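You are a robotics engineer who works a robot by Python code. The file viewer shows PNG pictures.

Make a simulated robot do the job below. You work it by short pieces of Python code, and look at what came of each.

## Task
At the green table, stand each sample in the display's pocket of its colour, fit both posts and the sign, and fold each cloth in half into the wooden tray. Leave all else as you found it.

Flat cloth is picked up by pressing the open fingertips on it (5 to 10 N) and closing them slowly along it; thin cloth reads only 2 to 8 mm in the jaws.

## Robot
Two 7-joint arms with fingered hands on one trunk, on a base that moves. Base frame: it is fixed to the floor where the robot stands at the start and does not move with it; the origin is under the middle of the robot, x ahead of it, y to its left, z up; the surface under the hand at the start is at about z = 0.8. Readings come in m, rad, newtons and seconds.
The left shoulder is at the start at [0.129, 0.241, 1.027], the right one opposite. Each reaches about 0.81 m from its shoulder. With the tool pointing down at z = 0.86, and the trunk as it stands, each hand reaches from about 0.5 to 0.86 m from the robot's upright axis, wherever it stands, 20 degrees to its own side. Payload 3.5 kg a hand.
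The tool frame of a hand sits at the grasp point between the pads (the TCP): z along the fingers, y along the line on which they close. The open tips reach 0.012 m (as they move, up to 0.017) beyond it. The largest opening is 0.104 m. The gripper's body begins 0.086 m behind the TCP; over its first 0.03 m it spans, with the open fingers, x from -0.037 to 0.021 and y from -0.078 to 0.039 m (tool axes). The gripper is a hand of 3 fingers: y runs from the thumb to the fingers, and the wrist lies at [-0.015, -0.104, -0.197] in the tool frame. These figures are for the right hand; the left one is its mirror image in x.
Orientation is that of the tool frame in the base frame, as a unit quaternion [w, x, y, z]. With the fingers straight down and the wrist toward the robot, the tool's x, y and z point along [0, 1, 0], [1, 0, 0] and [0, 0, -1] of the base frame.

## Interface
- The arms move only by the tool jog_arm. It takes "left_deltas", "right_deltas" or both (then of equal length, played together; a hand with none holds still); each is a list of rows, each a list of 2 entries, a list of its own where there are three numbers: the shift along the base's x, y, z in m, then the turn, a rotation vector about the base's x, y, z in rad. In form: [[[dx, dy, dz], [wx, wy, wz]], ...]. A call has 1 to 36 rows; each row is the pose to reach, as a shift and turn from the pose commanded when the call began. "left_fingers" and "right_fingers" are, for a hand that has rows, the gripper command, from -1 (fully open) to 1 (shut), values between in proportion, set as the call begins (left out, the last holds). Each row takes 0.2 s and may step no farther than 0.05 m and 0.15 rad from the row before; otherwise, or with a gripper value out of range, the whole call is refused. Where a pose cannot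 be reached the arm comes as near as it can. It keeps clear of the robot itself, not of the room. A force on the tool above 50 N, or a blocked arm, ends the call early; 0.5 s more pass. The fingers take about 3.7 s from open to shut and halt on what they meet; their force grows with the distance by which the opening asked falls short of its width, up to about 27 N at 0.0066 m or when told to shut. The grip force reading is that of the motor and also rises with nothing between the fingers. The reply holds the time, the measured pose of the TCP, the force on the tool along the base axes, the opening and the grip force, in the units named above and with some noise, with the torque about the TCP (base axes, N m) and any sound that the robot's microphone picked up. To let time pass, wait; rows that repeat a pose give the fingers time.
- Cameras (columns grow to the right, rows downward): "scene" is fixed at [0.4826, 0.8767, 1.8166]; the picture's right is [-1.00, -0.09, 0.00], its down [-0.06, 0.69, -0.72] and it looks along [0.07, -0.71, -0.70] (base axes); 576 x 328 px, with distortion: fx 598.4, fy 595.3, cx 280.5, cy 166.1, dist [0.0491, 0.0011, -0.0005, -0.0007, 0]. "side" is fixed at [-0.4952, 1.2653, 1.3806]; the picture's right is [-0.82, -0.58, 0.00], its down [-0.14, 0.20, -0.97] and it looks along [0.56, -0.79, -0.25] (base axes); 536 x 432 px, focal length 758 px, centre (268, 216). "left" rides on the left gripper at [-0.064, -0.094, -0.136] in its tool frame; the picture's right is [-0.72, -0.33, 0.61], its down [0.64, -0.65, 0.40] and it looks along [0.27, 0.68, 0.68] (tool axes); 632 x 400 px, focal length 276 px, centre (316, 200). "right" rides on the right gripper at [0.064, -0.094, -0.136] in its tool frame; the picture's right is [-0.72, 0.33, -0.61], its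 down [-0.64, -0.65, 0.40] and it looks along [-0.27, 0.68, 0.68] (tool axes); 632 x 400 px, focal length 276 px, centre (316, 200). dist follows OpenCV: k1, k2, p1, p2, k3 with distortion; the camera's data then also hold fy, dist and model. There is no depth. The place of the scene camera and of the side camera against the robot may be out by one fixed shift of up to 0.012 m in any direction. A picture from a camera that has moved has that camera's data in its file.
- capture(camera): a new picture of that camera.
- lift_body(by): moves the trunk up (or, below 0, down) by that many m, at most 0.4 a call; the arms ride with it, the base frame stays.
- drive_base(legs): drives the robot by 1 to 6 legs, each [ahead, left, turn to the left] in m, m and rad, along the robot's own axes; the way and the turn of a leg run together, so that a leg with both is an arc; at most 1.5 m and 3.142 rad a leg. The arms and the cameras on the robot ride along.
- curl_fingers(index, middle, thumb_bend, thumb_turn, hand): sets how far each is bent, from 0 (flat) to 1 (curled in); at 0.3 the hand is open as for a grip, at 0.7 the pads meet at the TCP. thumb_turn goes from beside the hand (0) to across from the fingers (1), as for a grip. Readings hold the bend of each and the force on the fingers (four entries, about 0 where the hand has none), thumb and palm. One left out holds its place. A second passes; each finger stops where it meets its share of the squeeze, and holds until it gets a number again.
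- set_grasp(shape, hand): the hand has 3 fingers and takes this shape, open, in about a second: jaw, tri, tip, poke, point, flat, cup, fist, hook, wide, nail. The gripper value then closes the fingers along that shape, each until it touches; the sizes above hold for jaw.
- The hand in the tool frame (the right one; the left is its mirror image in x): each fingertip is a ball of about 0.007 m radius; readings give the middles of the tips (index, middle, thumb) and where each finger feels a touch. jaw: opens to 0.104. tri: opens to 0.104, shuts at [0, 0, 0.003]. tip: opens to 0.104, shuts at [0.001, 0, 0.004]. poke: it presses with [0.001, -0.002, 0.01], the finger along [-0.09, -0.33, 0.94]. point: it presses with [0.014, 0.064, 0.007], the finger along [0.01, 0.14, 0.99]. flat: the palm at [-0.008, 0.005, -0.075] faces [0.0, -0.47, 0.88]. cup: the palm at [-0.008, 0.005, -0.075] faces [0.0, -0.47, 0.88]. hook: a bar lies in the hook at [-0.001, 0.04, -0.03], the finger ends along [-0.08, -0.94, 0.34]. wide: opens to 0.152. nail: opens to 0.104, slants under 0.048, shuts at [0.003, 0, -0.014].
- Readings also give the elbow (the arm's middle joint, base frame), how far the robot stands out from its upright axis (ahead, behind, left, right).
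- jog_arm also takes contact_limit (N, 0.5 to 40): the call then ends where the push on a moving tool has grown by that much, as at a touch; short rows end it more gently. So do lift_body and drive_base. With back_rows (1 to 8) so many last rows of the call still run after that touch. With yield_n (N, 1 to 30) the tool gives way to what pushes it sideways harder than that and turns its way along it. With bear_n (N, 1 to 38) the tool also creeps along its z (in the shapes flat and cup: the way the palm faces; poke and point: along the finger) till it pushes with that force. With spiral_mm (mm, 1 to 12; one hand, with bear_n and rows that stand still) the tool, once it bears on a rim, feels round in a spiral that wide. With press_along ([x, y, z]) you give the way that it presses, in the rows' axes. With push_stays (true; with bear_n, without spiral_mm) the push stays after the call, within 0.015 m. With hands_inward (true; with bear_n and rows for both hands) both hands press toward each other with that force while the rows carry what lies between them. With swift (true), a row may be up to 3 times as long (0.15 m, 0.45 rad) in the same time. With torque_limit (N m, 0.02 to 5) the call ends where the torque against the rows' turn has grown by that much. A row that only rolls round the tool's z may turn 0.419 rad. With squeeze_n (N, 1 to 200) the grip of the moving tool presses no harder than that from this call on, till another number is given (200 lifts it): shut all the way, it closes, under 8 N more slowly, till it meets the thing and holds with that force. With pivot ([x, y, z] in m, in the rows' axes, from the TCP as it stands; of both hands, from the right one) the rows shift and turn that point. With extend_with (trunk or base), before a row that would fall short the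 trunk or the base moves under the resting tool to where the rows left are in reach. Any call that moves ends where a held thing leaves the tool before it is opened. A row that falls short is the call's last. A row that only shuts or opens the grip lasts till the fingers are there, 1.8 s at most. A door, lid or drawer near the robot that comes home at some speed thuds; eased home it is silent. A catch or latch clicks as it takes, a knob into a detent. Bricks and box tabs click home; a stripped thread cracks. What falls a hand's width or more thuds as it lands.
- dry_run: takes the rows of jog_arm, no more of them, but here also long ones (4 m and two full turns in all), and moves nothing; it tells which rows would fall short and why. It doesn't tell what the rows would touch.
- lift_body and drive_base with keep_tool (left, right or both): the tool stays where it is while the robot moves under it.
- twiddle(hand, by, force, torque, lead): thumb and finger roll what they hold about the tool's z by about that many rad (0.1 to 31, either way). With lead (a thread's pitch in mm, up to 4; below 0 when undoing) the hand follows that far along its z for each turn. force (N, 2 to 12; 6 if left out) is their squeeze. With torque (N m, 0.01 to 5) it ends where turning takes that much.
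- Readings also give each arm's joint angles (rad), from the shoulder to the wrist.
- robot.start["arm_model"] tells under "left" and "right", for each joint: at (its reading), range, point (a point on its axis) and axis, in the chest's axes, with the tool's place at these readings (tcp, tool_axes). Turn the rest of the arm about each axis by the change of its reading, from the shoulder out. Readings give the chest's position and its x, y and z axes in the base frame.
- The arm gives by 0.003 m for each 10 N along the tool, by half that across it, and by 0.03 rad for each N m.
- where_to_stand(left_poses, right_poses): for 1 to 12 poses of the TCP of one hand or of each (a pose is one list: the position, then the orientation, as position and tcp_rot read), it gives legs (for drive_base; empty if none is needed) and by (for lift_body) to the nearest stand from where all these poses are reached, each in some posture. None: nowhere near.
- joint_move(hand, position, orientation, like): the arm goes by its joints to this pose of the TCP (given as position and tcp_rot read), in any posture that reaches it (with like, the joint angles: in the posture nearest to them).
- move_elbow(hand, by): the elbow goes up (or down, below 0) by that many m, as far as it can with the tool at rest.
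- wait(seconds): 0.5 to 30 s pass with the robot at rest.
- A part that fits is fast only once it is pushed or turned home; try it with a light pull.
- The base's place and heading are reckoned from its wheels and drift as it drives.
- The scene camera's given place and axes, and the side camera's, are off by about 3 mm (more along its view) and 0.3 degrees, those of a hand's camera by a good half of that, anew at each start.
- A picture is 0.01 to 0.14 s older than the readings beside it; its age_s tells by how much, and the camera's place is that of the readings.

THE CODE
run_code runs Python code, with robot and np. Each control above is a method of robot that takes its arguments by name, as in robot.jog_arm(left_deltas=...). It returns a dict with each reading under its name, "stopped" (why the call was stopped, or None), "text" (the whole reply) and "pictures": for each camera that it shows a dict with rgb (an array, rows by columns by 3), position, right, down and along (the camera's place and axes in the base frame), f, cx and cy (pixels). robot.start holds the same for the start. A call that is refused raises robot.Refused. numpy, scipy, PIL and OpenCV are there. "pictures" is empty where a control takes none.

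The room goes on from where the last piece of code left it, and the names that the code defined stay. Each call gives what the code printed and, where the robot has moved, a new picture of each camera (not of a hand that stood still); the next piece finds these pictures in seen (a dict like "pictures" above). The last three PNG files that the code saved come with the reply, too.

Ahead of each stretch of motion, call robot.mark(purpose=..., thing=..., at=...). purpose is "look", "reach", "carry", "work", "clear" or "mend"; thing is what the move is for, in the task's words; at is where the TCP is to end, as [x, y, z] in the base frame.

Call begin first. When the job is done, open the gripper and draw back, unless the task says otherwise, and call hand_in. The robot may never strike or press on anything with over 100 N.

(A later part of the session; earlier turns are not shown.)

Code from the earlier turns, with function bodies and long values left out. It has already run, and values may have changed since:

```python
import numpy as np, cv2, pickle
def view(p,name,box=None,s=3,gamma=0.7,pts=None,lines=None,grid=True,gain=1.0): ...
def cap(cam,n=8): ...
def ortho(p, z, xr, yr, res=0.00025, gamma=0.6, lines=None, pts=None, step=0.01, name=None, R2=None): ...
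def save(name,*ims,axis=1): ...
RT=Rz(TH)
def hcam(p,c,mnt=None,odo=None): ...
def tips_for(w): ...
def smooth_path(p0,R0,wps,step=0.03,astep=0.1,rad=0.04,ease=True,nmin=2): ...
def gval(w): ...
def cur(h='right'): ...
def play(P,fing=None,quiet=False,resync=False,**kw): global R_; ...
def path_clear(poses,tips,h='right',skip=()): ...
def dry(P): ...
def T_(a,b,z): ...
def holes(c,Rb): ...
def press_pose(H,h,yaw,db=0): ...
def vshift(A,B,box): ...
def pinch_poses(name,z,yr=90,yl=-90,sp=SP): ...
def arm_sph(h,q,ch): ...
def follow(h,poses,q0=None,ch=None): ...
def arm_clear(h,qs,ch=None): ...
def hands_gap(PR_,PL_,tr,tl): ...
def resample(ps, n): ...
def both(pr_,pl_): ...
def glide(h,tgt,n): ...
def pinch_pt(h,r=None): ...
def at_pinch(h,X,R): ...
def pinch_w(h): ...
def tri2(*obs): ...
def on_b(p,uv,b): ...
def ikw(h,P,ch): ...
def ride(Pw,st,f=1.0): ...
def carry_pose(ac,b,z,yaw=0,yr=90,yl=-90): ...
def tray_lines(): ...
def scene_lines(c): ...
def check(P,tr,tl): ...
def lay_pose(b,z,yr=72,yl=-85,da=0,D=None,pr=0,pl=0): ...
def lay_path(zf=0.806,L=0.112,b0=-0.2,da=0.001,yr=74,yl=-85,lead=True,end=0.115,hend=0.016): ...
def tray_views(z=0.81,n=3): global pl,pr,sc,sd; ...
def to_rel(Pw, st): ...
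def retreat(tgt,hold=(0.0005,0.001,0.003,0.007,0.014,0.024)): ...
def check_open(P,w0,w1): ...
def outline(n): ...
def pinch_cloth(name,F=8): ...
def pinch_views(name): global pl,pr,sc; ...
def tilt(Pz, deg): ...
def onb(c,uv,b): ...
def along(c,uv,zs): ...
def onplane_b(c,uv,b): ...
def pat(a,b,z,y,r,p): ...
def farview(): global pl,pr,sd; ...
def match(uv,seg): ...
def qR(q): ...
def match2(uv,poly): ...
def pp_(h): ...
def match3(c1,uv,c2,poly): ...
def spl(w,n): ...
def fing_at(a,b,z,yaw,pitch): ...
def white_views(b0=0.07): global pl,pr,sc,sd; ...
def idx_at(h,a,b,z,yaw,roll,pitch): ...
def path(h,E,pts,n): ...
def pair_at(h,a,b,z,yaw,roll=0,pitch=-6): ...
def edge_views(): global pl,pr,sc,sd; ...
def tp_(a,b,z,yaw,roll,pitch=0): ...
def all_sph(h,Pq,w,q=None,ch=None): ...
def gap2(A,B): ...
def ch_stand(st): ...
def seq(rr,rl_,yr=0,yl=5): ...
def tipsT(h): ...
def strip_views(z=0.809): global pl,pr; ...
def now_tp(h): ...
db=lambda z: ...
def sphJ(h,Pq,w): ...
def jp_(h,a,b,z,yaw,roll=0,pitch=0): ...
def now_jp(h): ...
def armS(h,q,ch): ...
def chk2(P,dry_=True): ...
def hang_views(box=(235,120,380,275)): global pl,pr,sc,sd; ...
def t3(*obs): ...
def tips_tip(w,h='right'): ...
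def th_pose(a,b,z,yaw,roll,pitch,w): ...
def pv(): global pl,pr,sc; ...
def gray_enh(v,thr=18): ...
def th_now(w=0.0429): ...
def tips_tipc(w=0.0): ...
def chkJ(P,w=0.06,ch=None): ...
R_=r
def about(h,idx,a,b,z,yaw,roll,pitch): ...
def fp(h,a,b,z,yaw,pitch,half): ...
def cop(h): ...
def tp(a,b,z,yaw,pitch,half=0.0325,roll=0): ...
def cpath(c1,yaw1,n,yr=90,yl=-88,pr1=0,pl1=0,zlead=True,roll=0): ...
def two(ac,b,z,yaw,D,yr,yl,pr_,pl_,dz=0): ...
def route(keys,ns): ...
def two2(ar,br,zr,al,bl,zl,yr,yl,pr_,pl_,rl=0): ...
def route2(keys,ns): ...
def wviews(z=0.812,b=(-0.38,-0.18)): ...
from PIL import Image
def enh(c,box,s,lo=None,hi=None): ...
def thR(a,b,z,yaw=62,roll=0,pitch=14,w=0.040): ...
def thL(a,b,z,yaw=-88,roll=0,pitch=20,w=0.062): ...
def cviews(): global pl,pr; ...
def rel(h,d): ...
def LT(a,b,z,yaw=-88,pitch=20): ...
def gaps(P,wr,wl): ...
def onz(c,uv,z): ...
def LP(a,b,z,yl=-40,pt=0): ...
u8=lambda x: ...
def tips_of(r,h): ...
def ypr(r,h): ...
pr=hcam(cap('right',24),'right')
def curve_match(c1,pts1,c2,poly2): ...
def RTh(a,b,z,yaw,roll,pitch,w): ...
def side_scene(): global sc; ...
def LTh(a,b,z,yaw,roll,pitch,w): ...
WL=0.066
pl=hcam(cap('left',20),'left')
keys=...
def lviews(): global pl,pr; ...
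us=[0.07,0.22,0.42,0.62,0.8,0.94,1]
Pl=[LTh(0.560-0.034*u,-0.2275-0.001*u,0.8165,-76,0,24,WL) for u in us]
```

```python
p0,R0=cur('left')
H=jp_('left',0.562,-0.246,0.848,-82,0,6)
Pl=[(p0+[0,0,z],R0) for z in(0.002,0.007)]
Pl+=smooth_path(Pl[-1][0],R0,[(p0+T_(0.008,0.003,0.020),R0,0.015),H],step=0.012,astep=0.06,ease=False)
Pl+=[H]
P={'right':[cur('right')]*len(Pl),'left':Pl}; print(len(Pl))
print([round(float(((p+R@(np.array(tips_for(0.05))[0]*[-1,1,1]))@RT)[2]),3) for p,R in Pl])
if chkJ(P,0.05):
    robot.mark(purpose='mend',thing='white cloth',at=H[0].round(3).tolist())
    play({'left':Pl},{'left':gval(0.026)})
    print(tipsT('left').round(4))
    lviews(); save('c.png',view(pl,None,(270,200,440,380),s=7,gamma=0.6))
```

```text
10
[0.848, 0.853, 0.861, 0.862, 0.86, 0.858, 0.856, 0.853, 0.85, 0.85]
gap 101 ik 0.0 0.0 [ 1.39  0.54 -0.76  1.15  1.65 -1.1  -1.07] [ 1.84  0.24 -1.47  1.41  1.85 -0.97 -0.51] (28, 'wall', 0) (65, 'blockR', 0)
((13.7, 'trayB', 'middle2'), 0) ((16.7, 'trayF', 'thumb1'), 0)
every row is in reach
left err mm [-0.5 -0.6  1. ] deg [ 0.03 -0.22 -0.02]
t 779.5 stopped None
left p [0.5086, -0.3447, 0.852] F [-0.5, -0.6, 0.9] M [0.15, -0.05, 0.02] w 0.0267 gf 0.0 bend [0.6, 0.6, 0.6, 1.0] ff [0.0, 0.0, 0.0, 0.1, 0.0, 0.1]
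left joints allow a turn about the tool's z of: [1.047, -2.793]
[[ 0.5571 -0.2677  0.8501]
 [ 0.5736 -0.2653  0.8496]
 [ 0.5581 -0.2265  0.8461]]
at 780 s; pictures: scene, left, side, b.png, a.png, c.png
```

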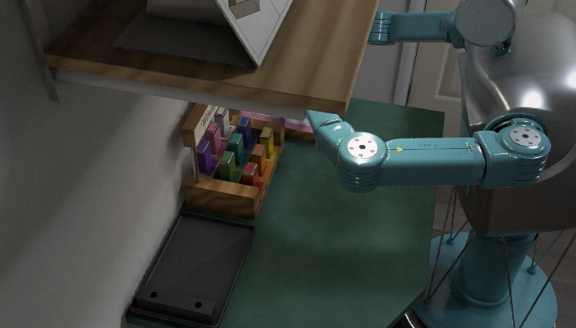

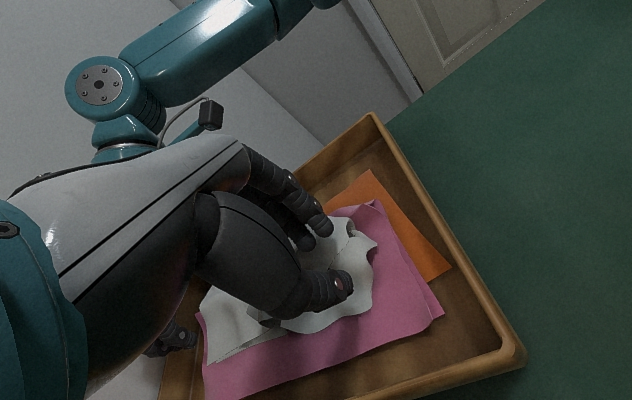

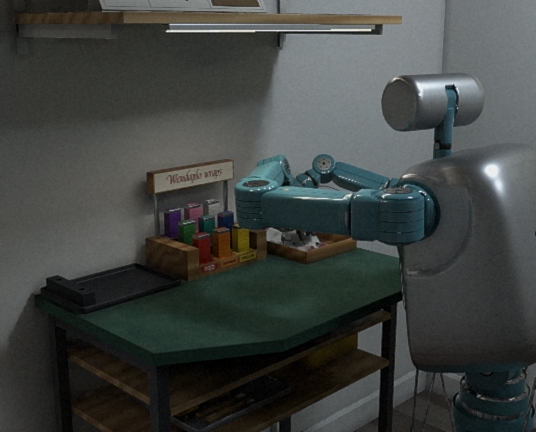

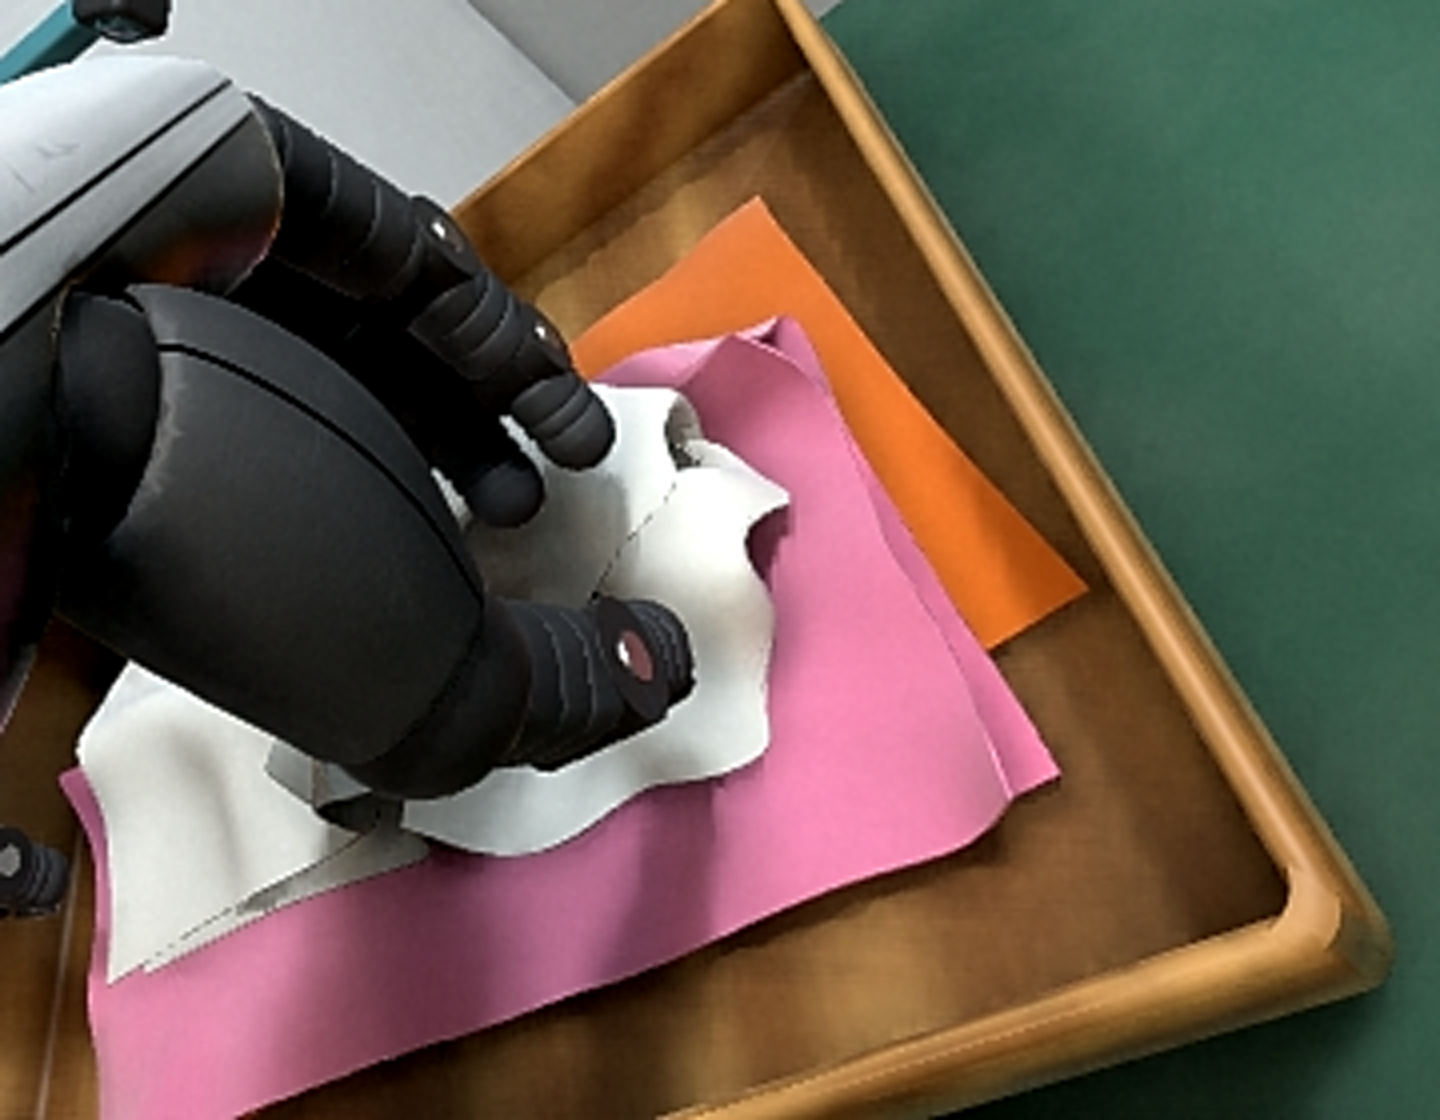

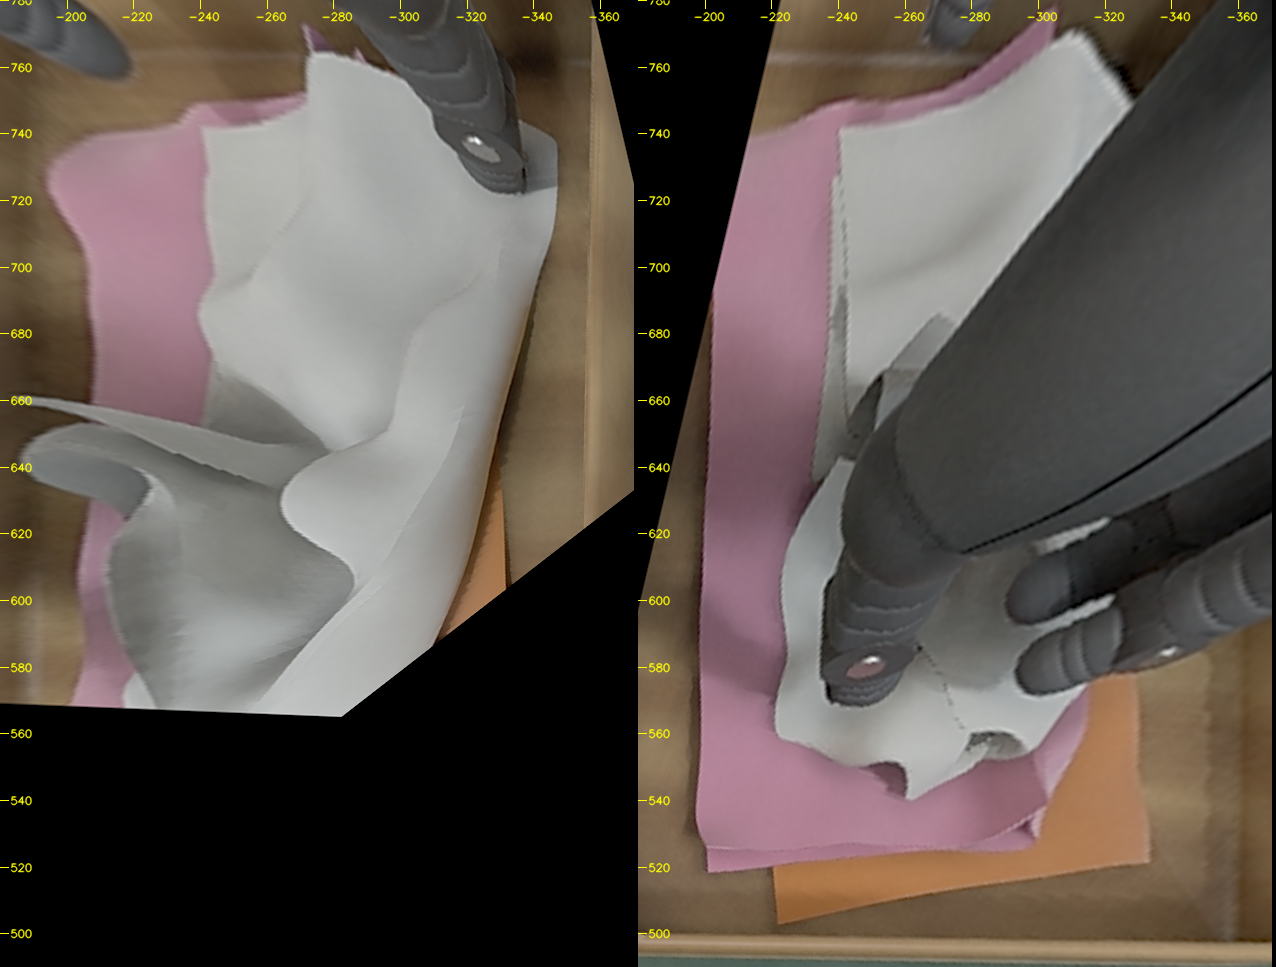

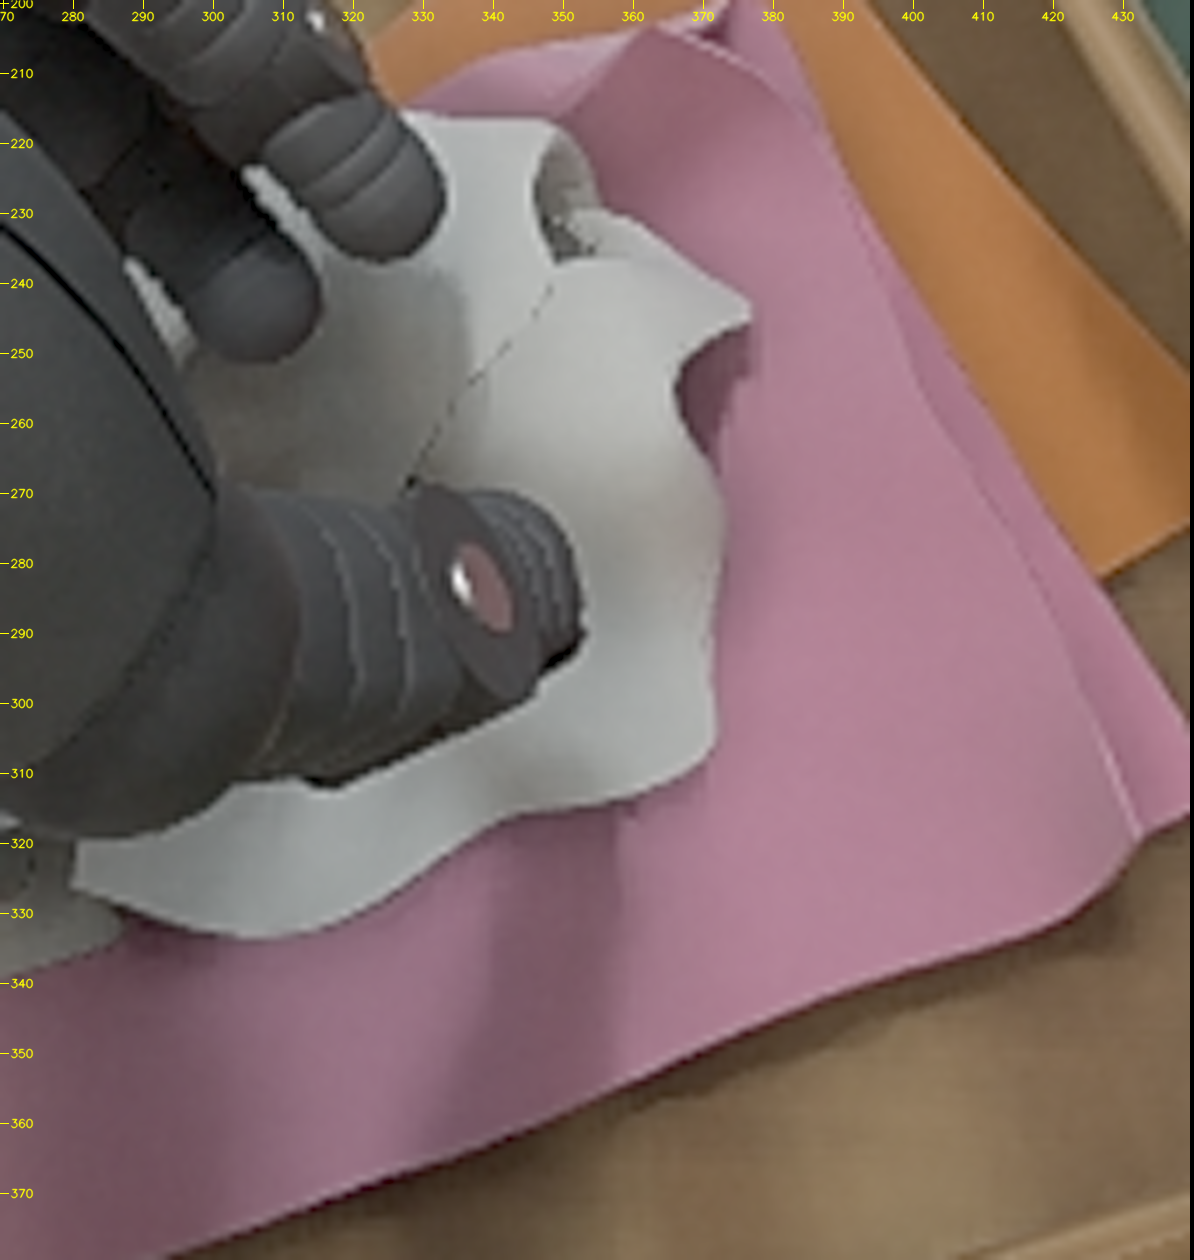

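```python
EL=jp_('left',0.5625,-0.2462,0.8166,-97,0,-0.5)
Pl=path('left',EL,[[0.562,-0.246,0.836]],8)+[EL]
P={'right':[cur('right')]*len(Pl),'left':Pl}
if chkJ(P,0.024):
    robot.mark(purpose='mend',thing='white cloth',at=EL[0].round(3).tolist())
    play({'left':Pl},{'left':gval(0.022)})
    print(tipsT('left').round(4))
    lviews(); save('c.png',view(pl,None,(270,180,440,360),s=7,gamma=0.6))
```

```text
gap 103 ik 0.0 0.0001 [ 1.39  0.54 -0.76  1.15  1.65 -1.1  -1.08] [ 1.81  0.09 -1.48  1.17  1.94 -1.17 -0.86] (28, 'wall', 0) (57, 'blockR', 7)
((14.7, 'trayB', 'middle2'), 0) ((29.5, 'trayL', 'thumb1'), 7)
every row is in reach
left err mm [ 0.4 -0.4  0.6] deg [-0.06 -0.15 -0.1 ]
t 781.4 stopped None
left p [0.5099, -0.3448, 0.8202] F [-0.4, -0.7, 2.1] M [0.12, -0.08, 0.01] w 0.021 gf 0.2 bend [0.62, 0.61, 0.62, 1.0] ff [0.0, 0.1, 0.0, 0.0, 0.0, 0.0]
left joints allow a turn about the tool's z of: [0.524, -2.793]
[[ 0.5533 -0.2634  0.8164]
 [ 0.5706 -0.2657  0.8165]
 [ 0.5644 -0.2276  0.8176]]
at 782 s; pictures: scene, left, side, b.png, a.png, c.png
```

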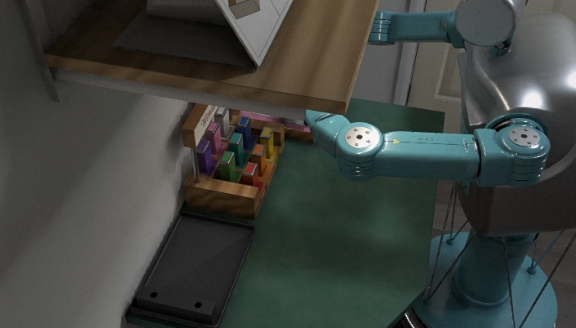

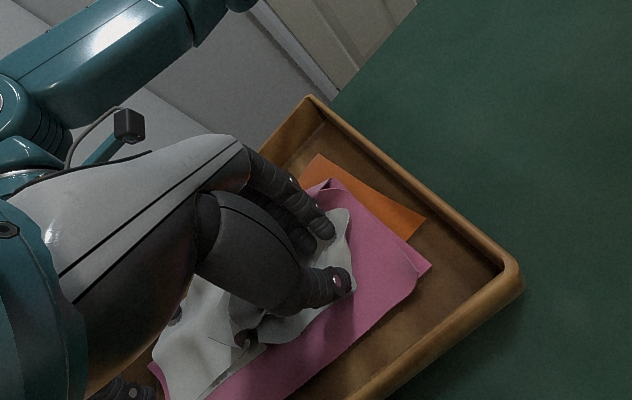

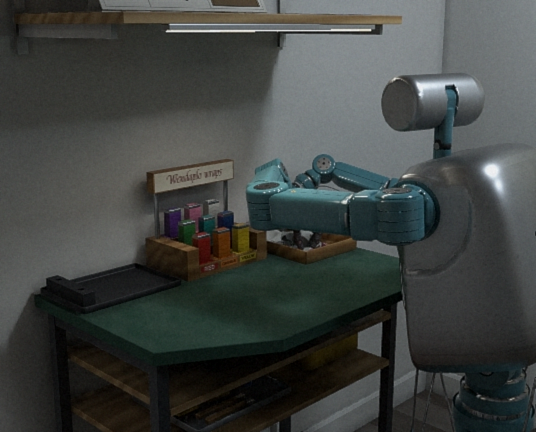

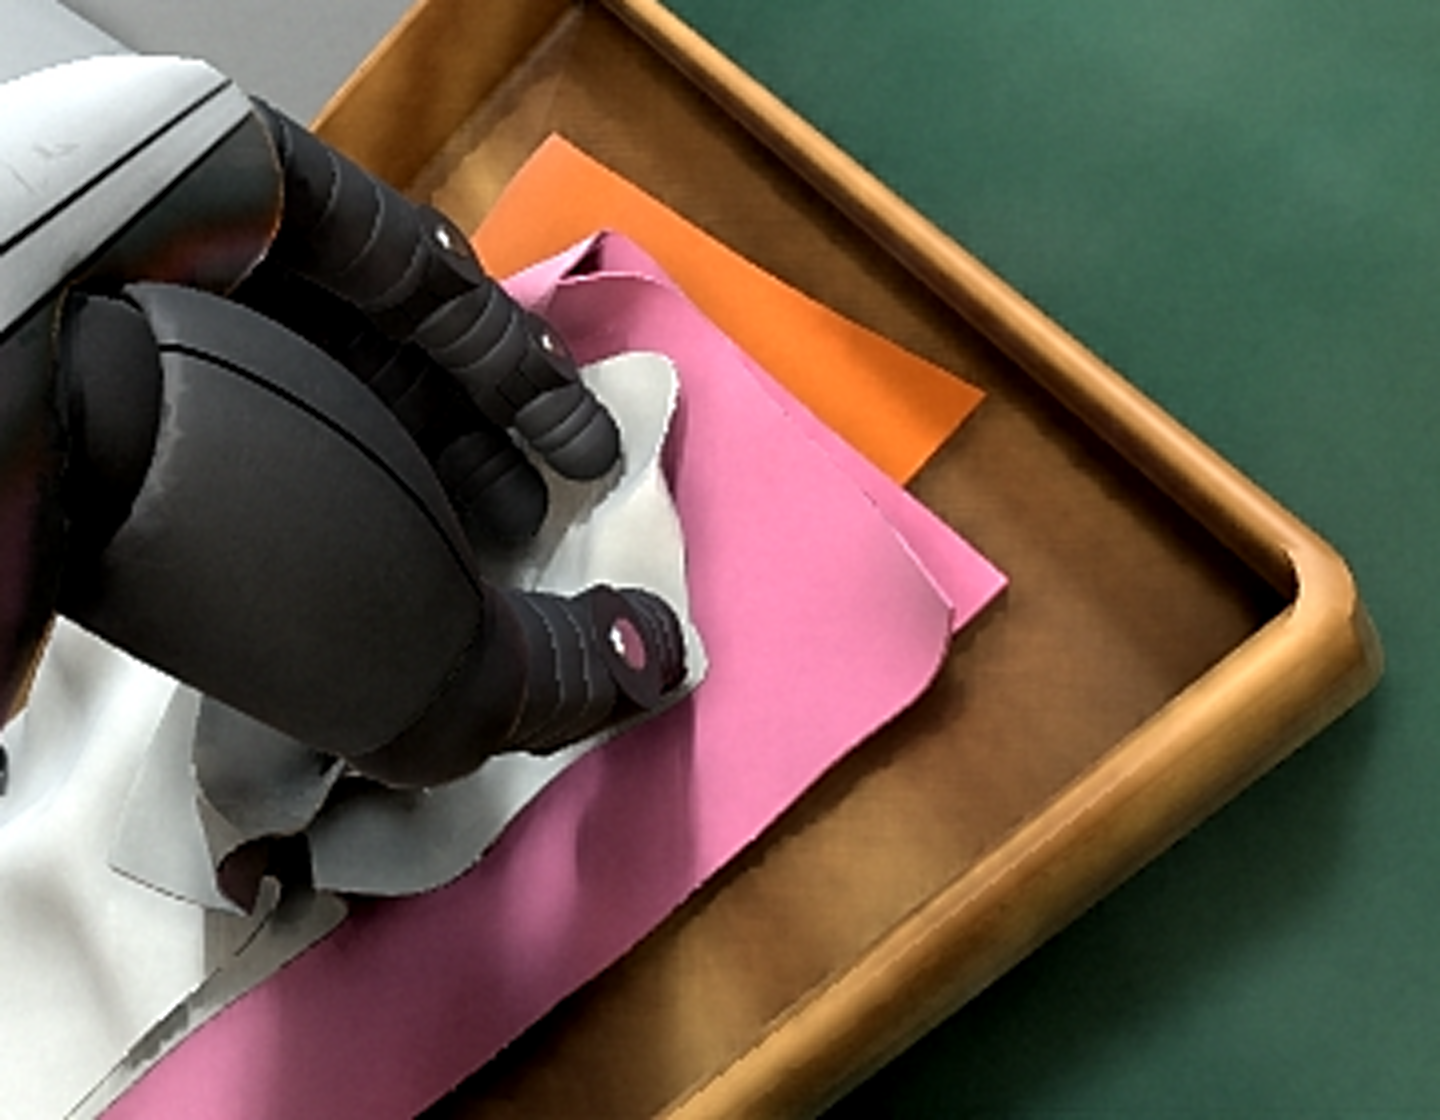

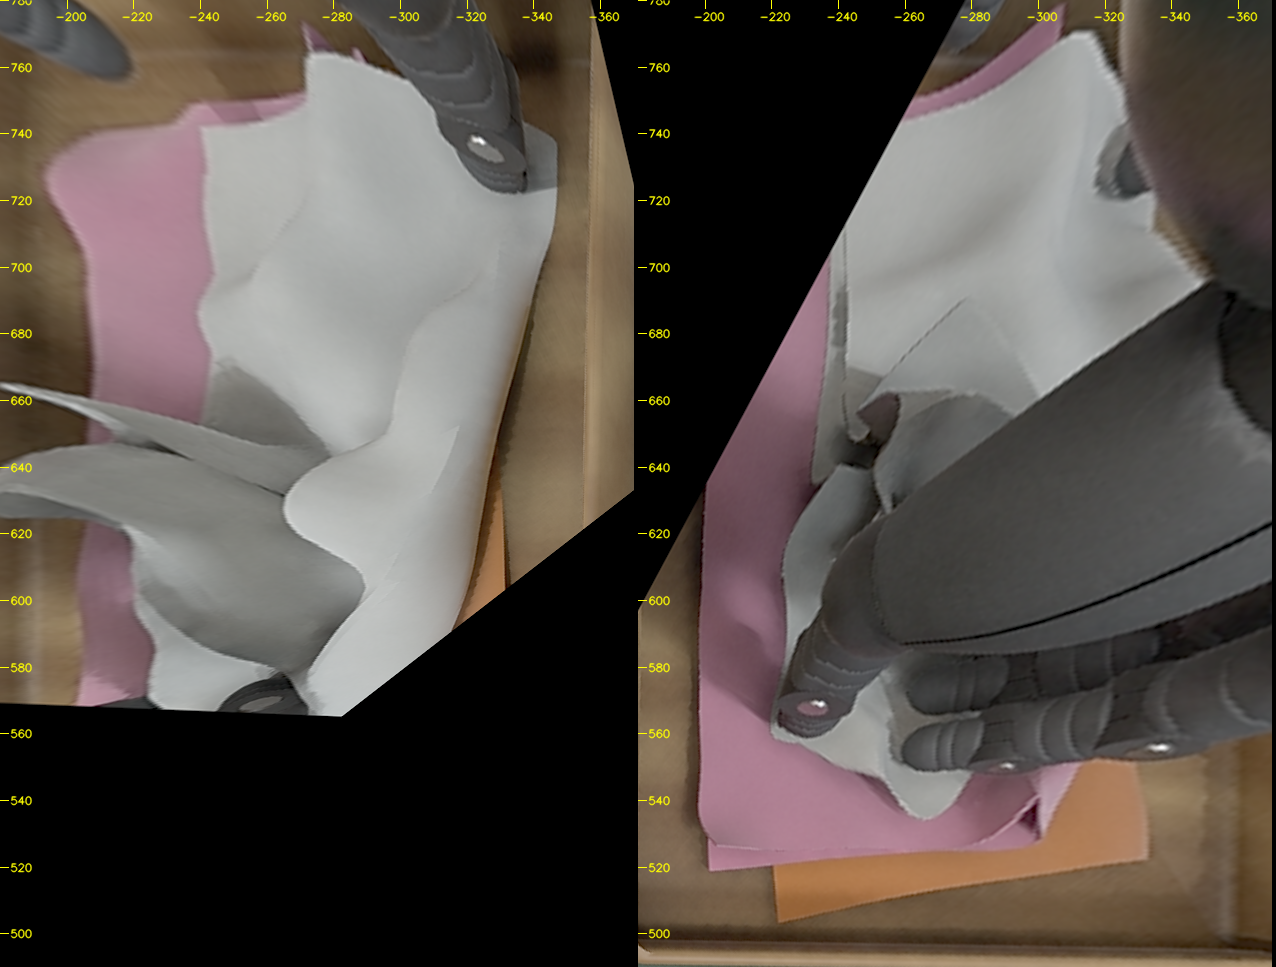

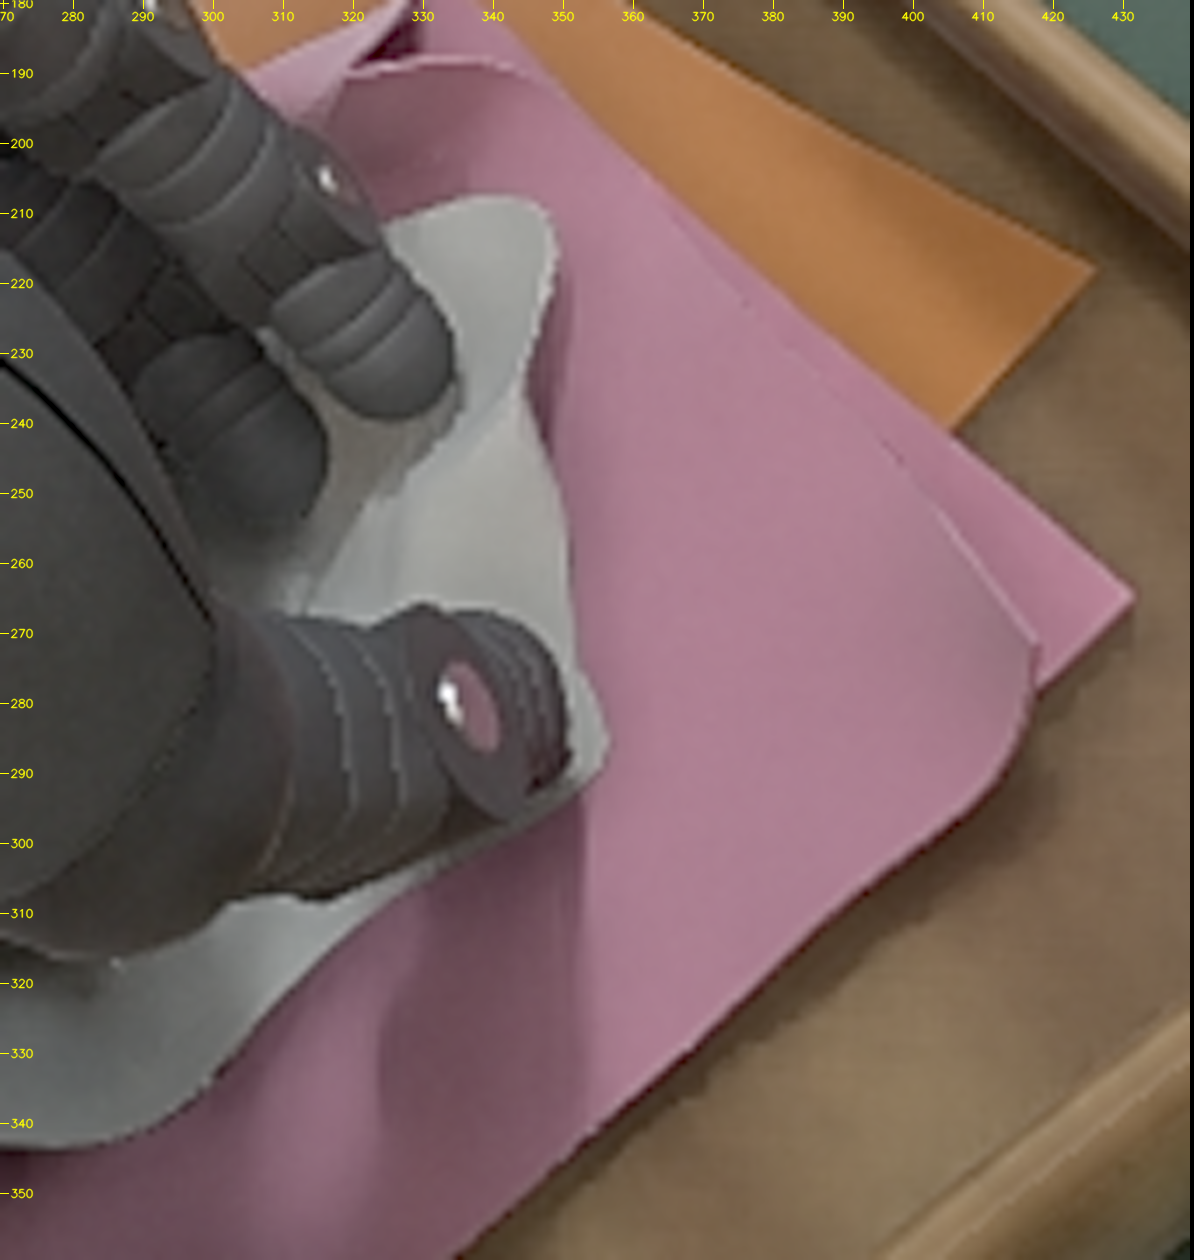

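```python
robot.mark(purpose='mend',thing='white cloth',at=jp_('left',0.560,-0.244,0.836,-97,0,8)[0].round(3).tolist())
play({'left':[EL]*6},{'left':1},squeeze_n=20)
print(tipsT('left').round(4),R_['left_fingertips'])
if R_['left_grip_force']>8:
    up=[jp_('left',0.5625-0.003*u,-0.2462+0.002*u,0.8166+0.019*u,-97+4*u,0,-0.5+8*u) for u in(0.06,0.25,0.55,0.85,1)]
    play({'left':up})
    print(tipsT('left').round(4),R_['left_fingertips'])
lviews(); save('c.png',view(pl,None,(260,190,430,370),s=7,gamma=0.6))
```

```text
left err mm [ 0.3 -0.2  0.7] deg [-0.06 -0.15  0.01]
t 784.3 stopped None
left p [0.5098, -0.3446, 0.8203] F [-0.3, -0.6, 0.8] M [0.11, -0.05, 0.0] w 0.0 gf 19.8 bend [0.71, 0.73, 0.7, 1.0] ff [0.0, 0.0, 0.1, 0.0, 0.1, 0.0]
left joints allow a turn about the tool's z of: [0.524, -2.793]
[[ 0.5555 -0.2436  0.8171]
 [ 0.5737 -0.2451  0.8179]
 [ 0.5633 -0.2452  0.8185]] [[-0.0064, -0.0022, 0.0032], [0.0119, -0.0029, 0.0025], [0.0016, -0.0016, 0.0018]]
left err mm [0.5 0.  0.9] deg [-0.11  0.06 -0.43]
t 785.8 stopped None
left p [0.5075, -0.3416, 0.8395] F [-0.4, -1.0, 0.3] M [0.16, -0.02, -0.03] w 0.0 gf 5.3 bend [0.7, 0.72, 0.7, 1.0] ff [0.0, 0.0, 0.0, 0.0, 0.0, 0.1]
left joints allow a turn about the tool's z of: [0.698, -3.142]
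[[ 0.5524 -0.2479  0.8366]
 [ 0.5697 -0.2469  0.8366]
 [ 0.5592 -0.2417  0.8365]] [[-0.0061, 0.0038, 0.0034], [0.0111, 0.0018, 0.0032], [0.0003, -0.0027, 0.0027]]
at 786 s; pictures: scene, left, side, b.png, a.png, c.png
```

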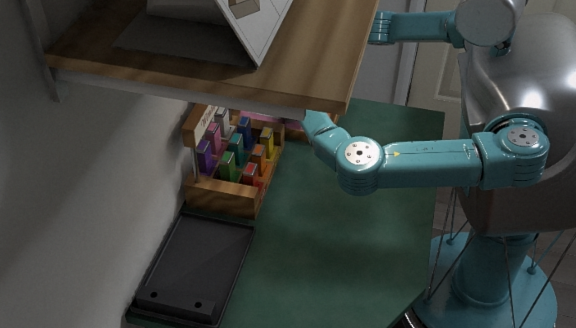

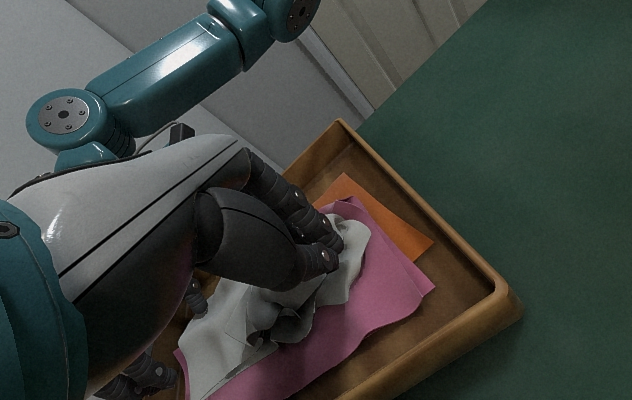

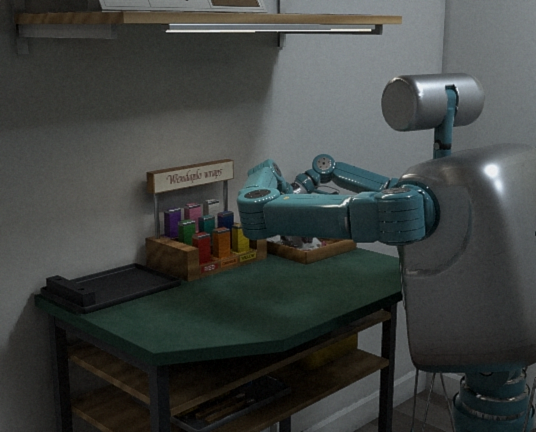

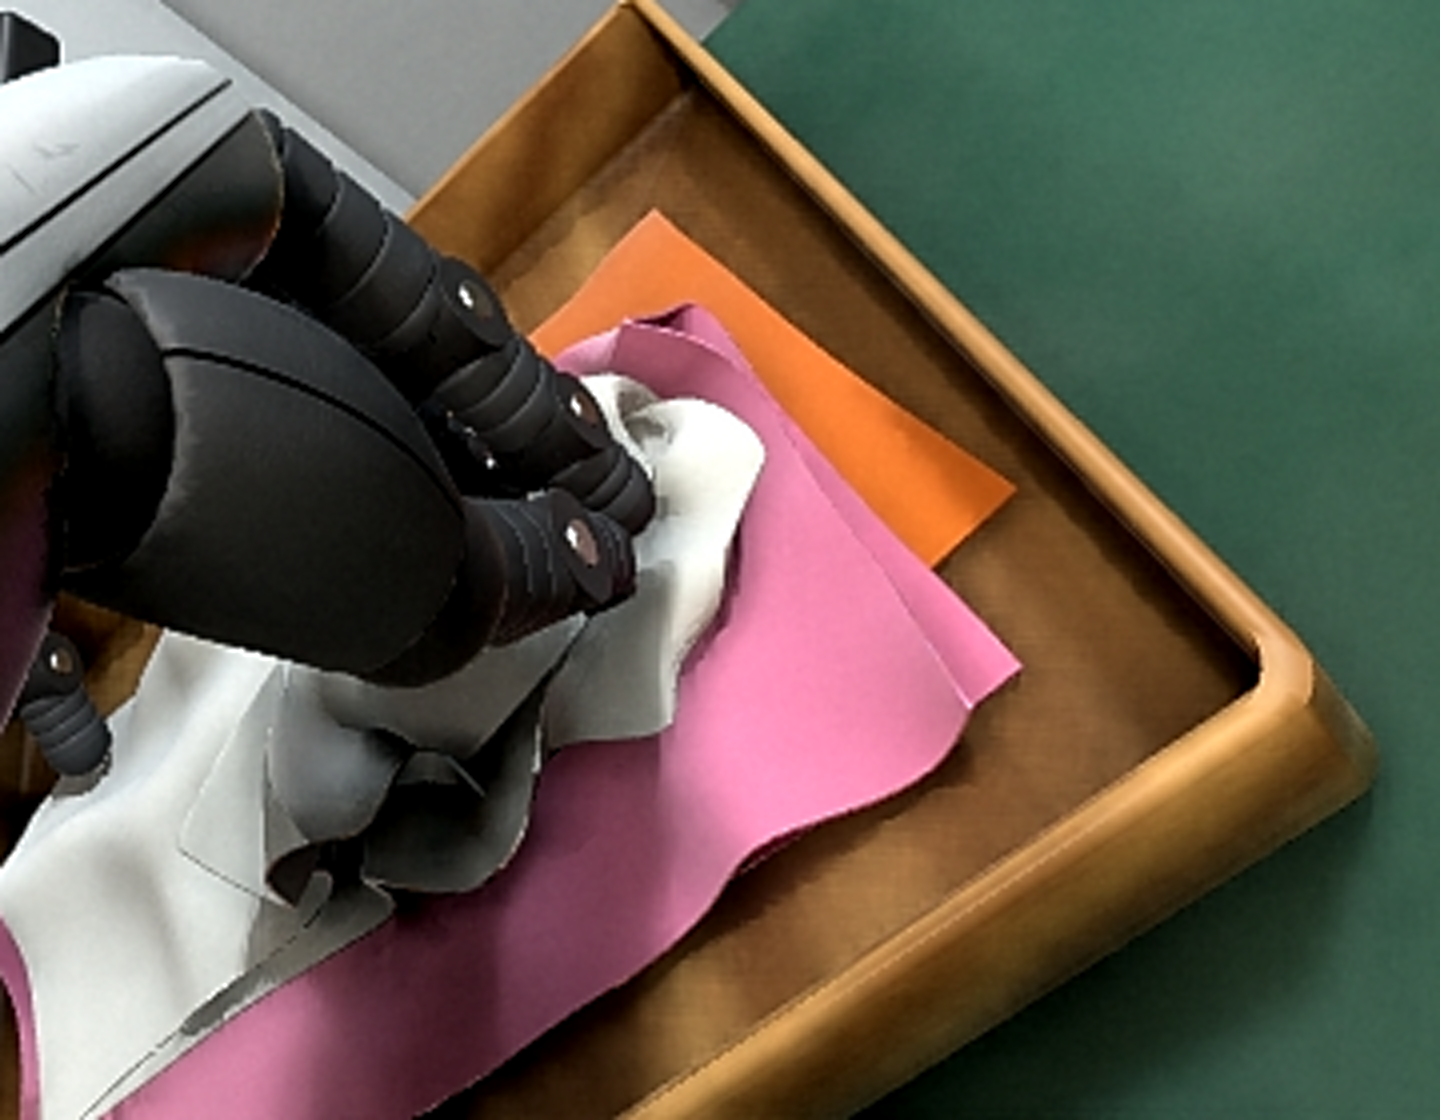

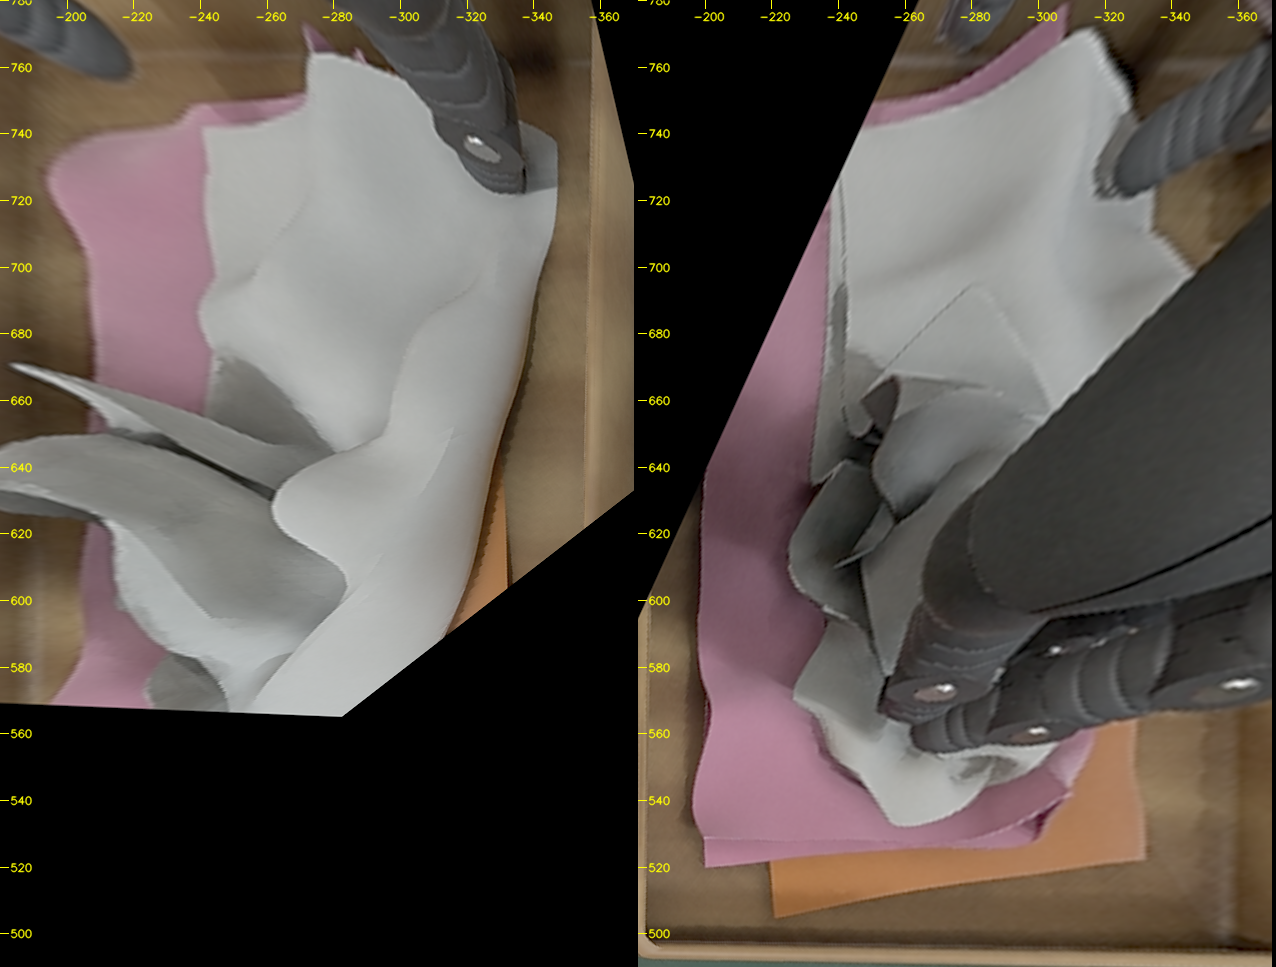

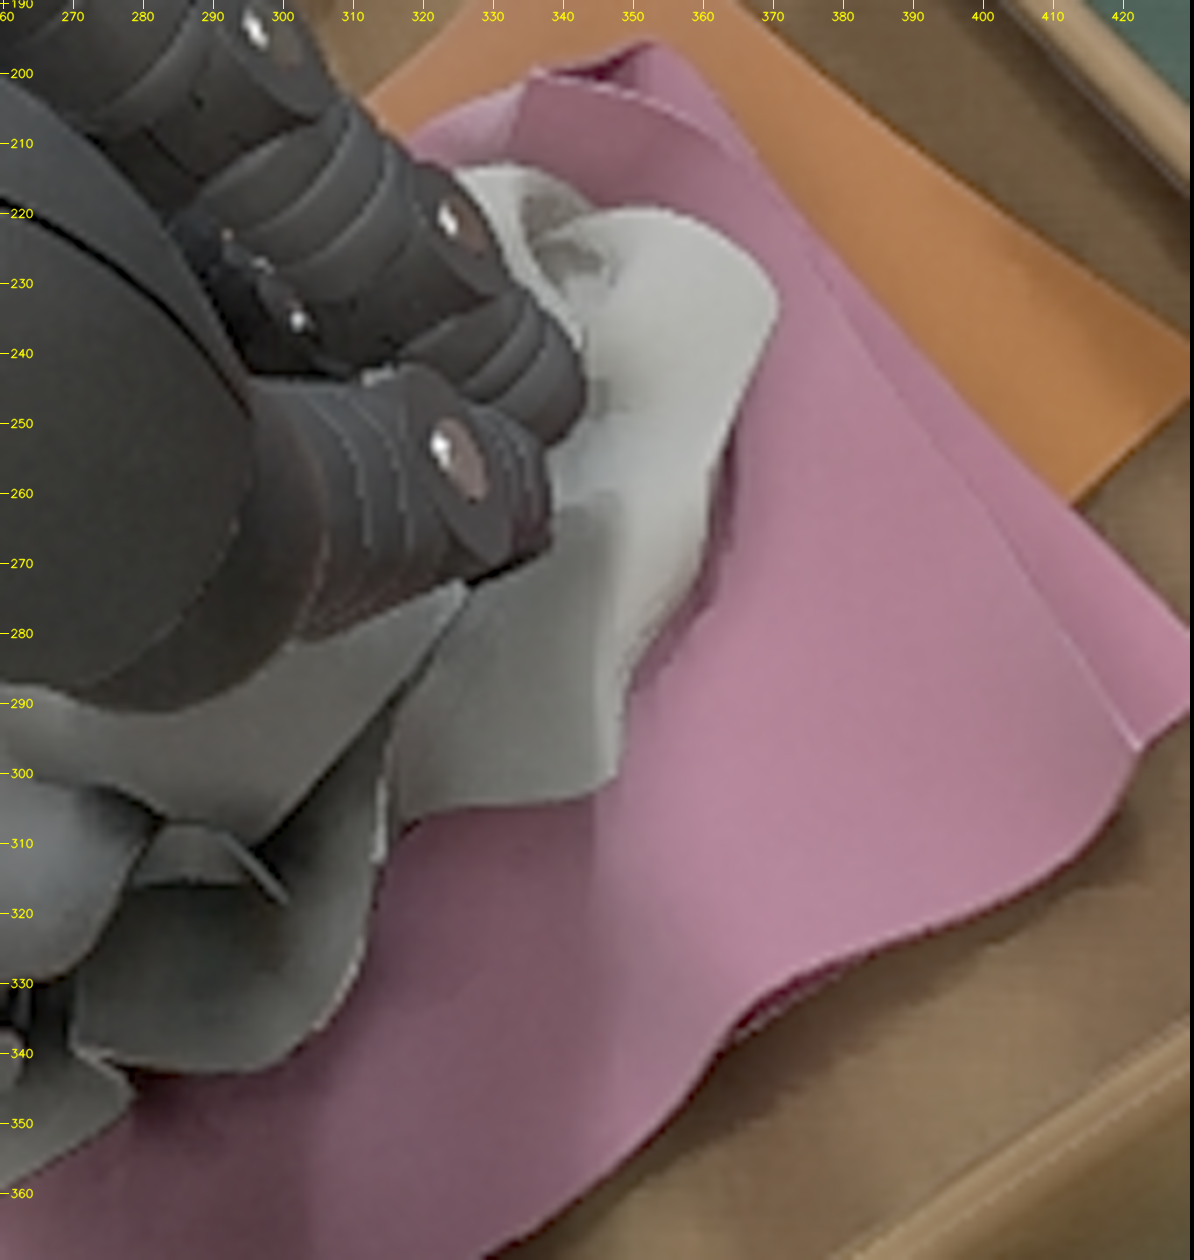

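```python
print(tipsT('right').round(4), R_['right_fingertips'])
tr=np.array(R_['right_fingertips'])
for yaw,roll,pitch in((79,12,3),(82,12,3),(85,12,3),(85,16,3),(88,12,3)):
    Pr=[RTh(0.731,-0.3285,0.8131,79+(yaw-79)*u,12+(roll-12)*u,20+(pitch-20)*u,0.062) for u in(0.25,0.5,0.75,1)]
    p,R=Pr[-1]; qr=follow('right',Pr)
    Lq=[LTh(0.575,-0.238,0.817,-76,0,24,WL)]*3+[jp_('left',0.62,-0.245,0.826,-35,0,0)]
    print(yaw,roll,pitch,((p+tr@R.T)@RT).round(4).tolist(),round(max(e for q,e in qr),4),qr[-1][0].round(2),path_clear(Pr,tips_for(0.062),skip=('table',)),gaps({'right':Pr,'left':Lq},0.062,0.04)[:2])
```

```text
[[ 0.7331 -0.2556  0.8379]
 [ 0.75   -0.2591  0.8412]
 [ 0.7307 -0.3299  0.8139]] [[0.0063, 0.0385, 0.0038], [-0.0113, 0.0382, 0.0042], [-0.0002, -0.0394, 0.0036]]
79 12 3 [[0.7388, -0.2517, 0.8159], [0.7557, -0.2553, 0.8192], [0.7309, -0.3294, 0.8135]] 0.0 [ 1.55  0.47 -0.94  1.1   1.43 -1.2  -0.86] ((6.3, 'trayB', 'middle1'), 3) ([78, 77, 77, 31], (23, 'wall', 3))
82 12 3 [[0.7347, -0.2514, 0.8159], [0.7518, -0.2541, 0.8192], [0.731, -0.3294, 0.8135]] 0.0 [ 1.55  0.46 -0.93  1.07  1.47 -1.22 -0.93] ((10.6, 'trayB', 'middle1'), 3) ([78, 77, 77, 28], (21, 'wall', 3))
85 12 3 [[0.7307, -0.2513, 0.8159], [0.7479, -0.2531, 0.8192], [0.731, -0.3294, 0.8135]] 0.0 [ 1.55  0.45 -0.93  1.04  1.5  -1.25 -1.  ] ((13.3, 'trayB', 'middle2'), 0) ([78, 77, 77, 25], (19, 'wall', 3))
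85 16 3 [[0.7305, -0.2513, 0.8154], [0.7475, -0.253, 0.8199], [0.731, -0.3294, 0.8135]] 0.0 [ 1.52  0.49 -0.93  1.15  1.45 -1.19 -0.97] ((13.6, 'trayB', 'middle2'), 0) ([76, 73, 71, 19], (27, 'wall', 0))
88 12 3 [[0.7266, -0.2514, 0.8159], [0.7439, -0.2523, 0.8192], [0.7311, -0.3294, 0.8135]] 0.0 [ 1.56  0.44 -0.92  1.01  1.52 -1.27 -1.07] ((14.2, 'trayB', 'middle2'), 0) ([78, 77, 76, 23], (17, 'wall', 3))
at 786 s; pictures: none, as the robot has not moved
```

```python
n=9; us=[(lambda x:x*x*(3-2*x))((i+1)/n) for i in range(n)]
Pr=[RTh(0.731,-0.3285,0.8131,79+7*u,12+2*u,20-16.4*u,0.062) for u in us]+[RTh(0.731,-0.3285,0.8131,86,14,3.6,0.062)]*2
H=LTh(0.574,-0.234,0.843,-78,0,24,WL)
p0,R0=cur('left')
Pl=[(p0+[0,0,0.002],R0)]+[(p+[0,0,0.010*np.sin(np.pi*(i+1)/10)],R) for i,(p,R) in enumerate(glide('left',H,10))]
P={'right':Pr,'left':Pl}
print(gaps(P,0.062,WL),path_clear(Pr,tips_for(0.062),skip=('table',)),path_clear(Pl,tips_for(WL)*[-1,1,1],'left',skip=('table',)),dry(P))
robot.mark(purpose='mend',thing='white cloth',at=H[0].round(3).tolist())
play(P,{'left':gval(WL)})
print(tipsT('left').round(4),tipsT('right').round(4),R_['right_finger forces'])
lviews(); save('c.png',view(pl,None,(270,220,450,390),s=7,gamma=0.6))
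```

```text
([111, 109, 104, 98, 91, 85, 78, 74, 71, 70, 69], (24, 'wall', 4), (56, 'blockR', 10)) ((13.4, 'trayB', 'middle2'), 0) ((18.9, 'trayL', 'thumb2'), 0) every row is in reach
right err mm [-0.3 -0.5  0.5] deg [-0.4  -0.33 -0.12]
left err mm [ 0.2 -0.   0.7] deg [ 0.1  -0.18 -0.17]
t 788.7 stopped None
right p [0.67, -0.4175, 0.8198] F [0.8, -0.2, 0.8] M [0.0, 0.1, 0.09] w 0.0633 gf 0.1 bend [0.46, 0.46, 0.45, 1.0] ff [0.0, 0.0, 0.0, 0.0, 0.1, 0.0]
left p [0.5257, -0.3697, 0.8638] F [-0.4, -1.2, 1.5] M [0.3, 0.0, 0.01] w 0.0645 gf 0.1 bend [0.45, 0.44, 0.45, 0.99] ff [0.0, 0.0, 0.0, 0.0, 0.0, 0.0]
left joints allow a turn about the tool's z of: [1.047, -0.175] | right joints allow a turn about the tool's z of: [1.222, -0.524]
[[ 0.5831 -0.3071  0.8774]
 [ 0.6003 -0.3056  0.8767]
 [ 0.5734 -0.2329  0.8441]] [[ 0.7289 -0.2518  0.8167]
 [ 0.746  -0.2533  0.8207]
 [ 0.7308 -0.33    0.8142]] [0.0, 0.0, 0.0, 0.0, 0.1, 0.0]
at 789 s; pictures: scene, right, left, side, b.png, a.png, c.png
```

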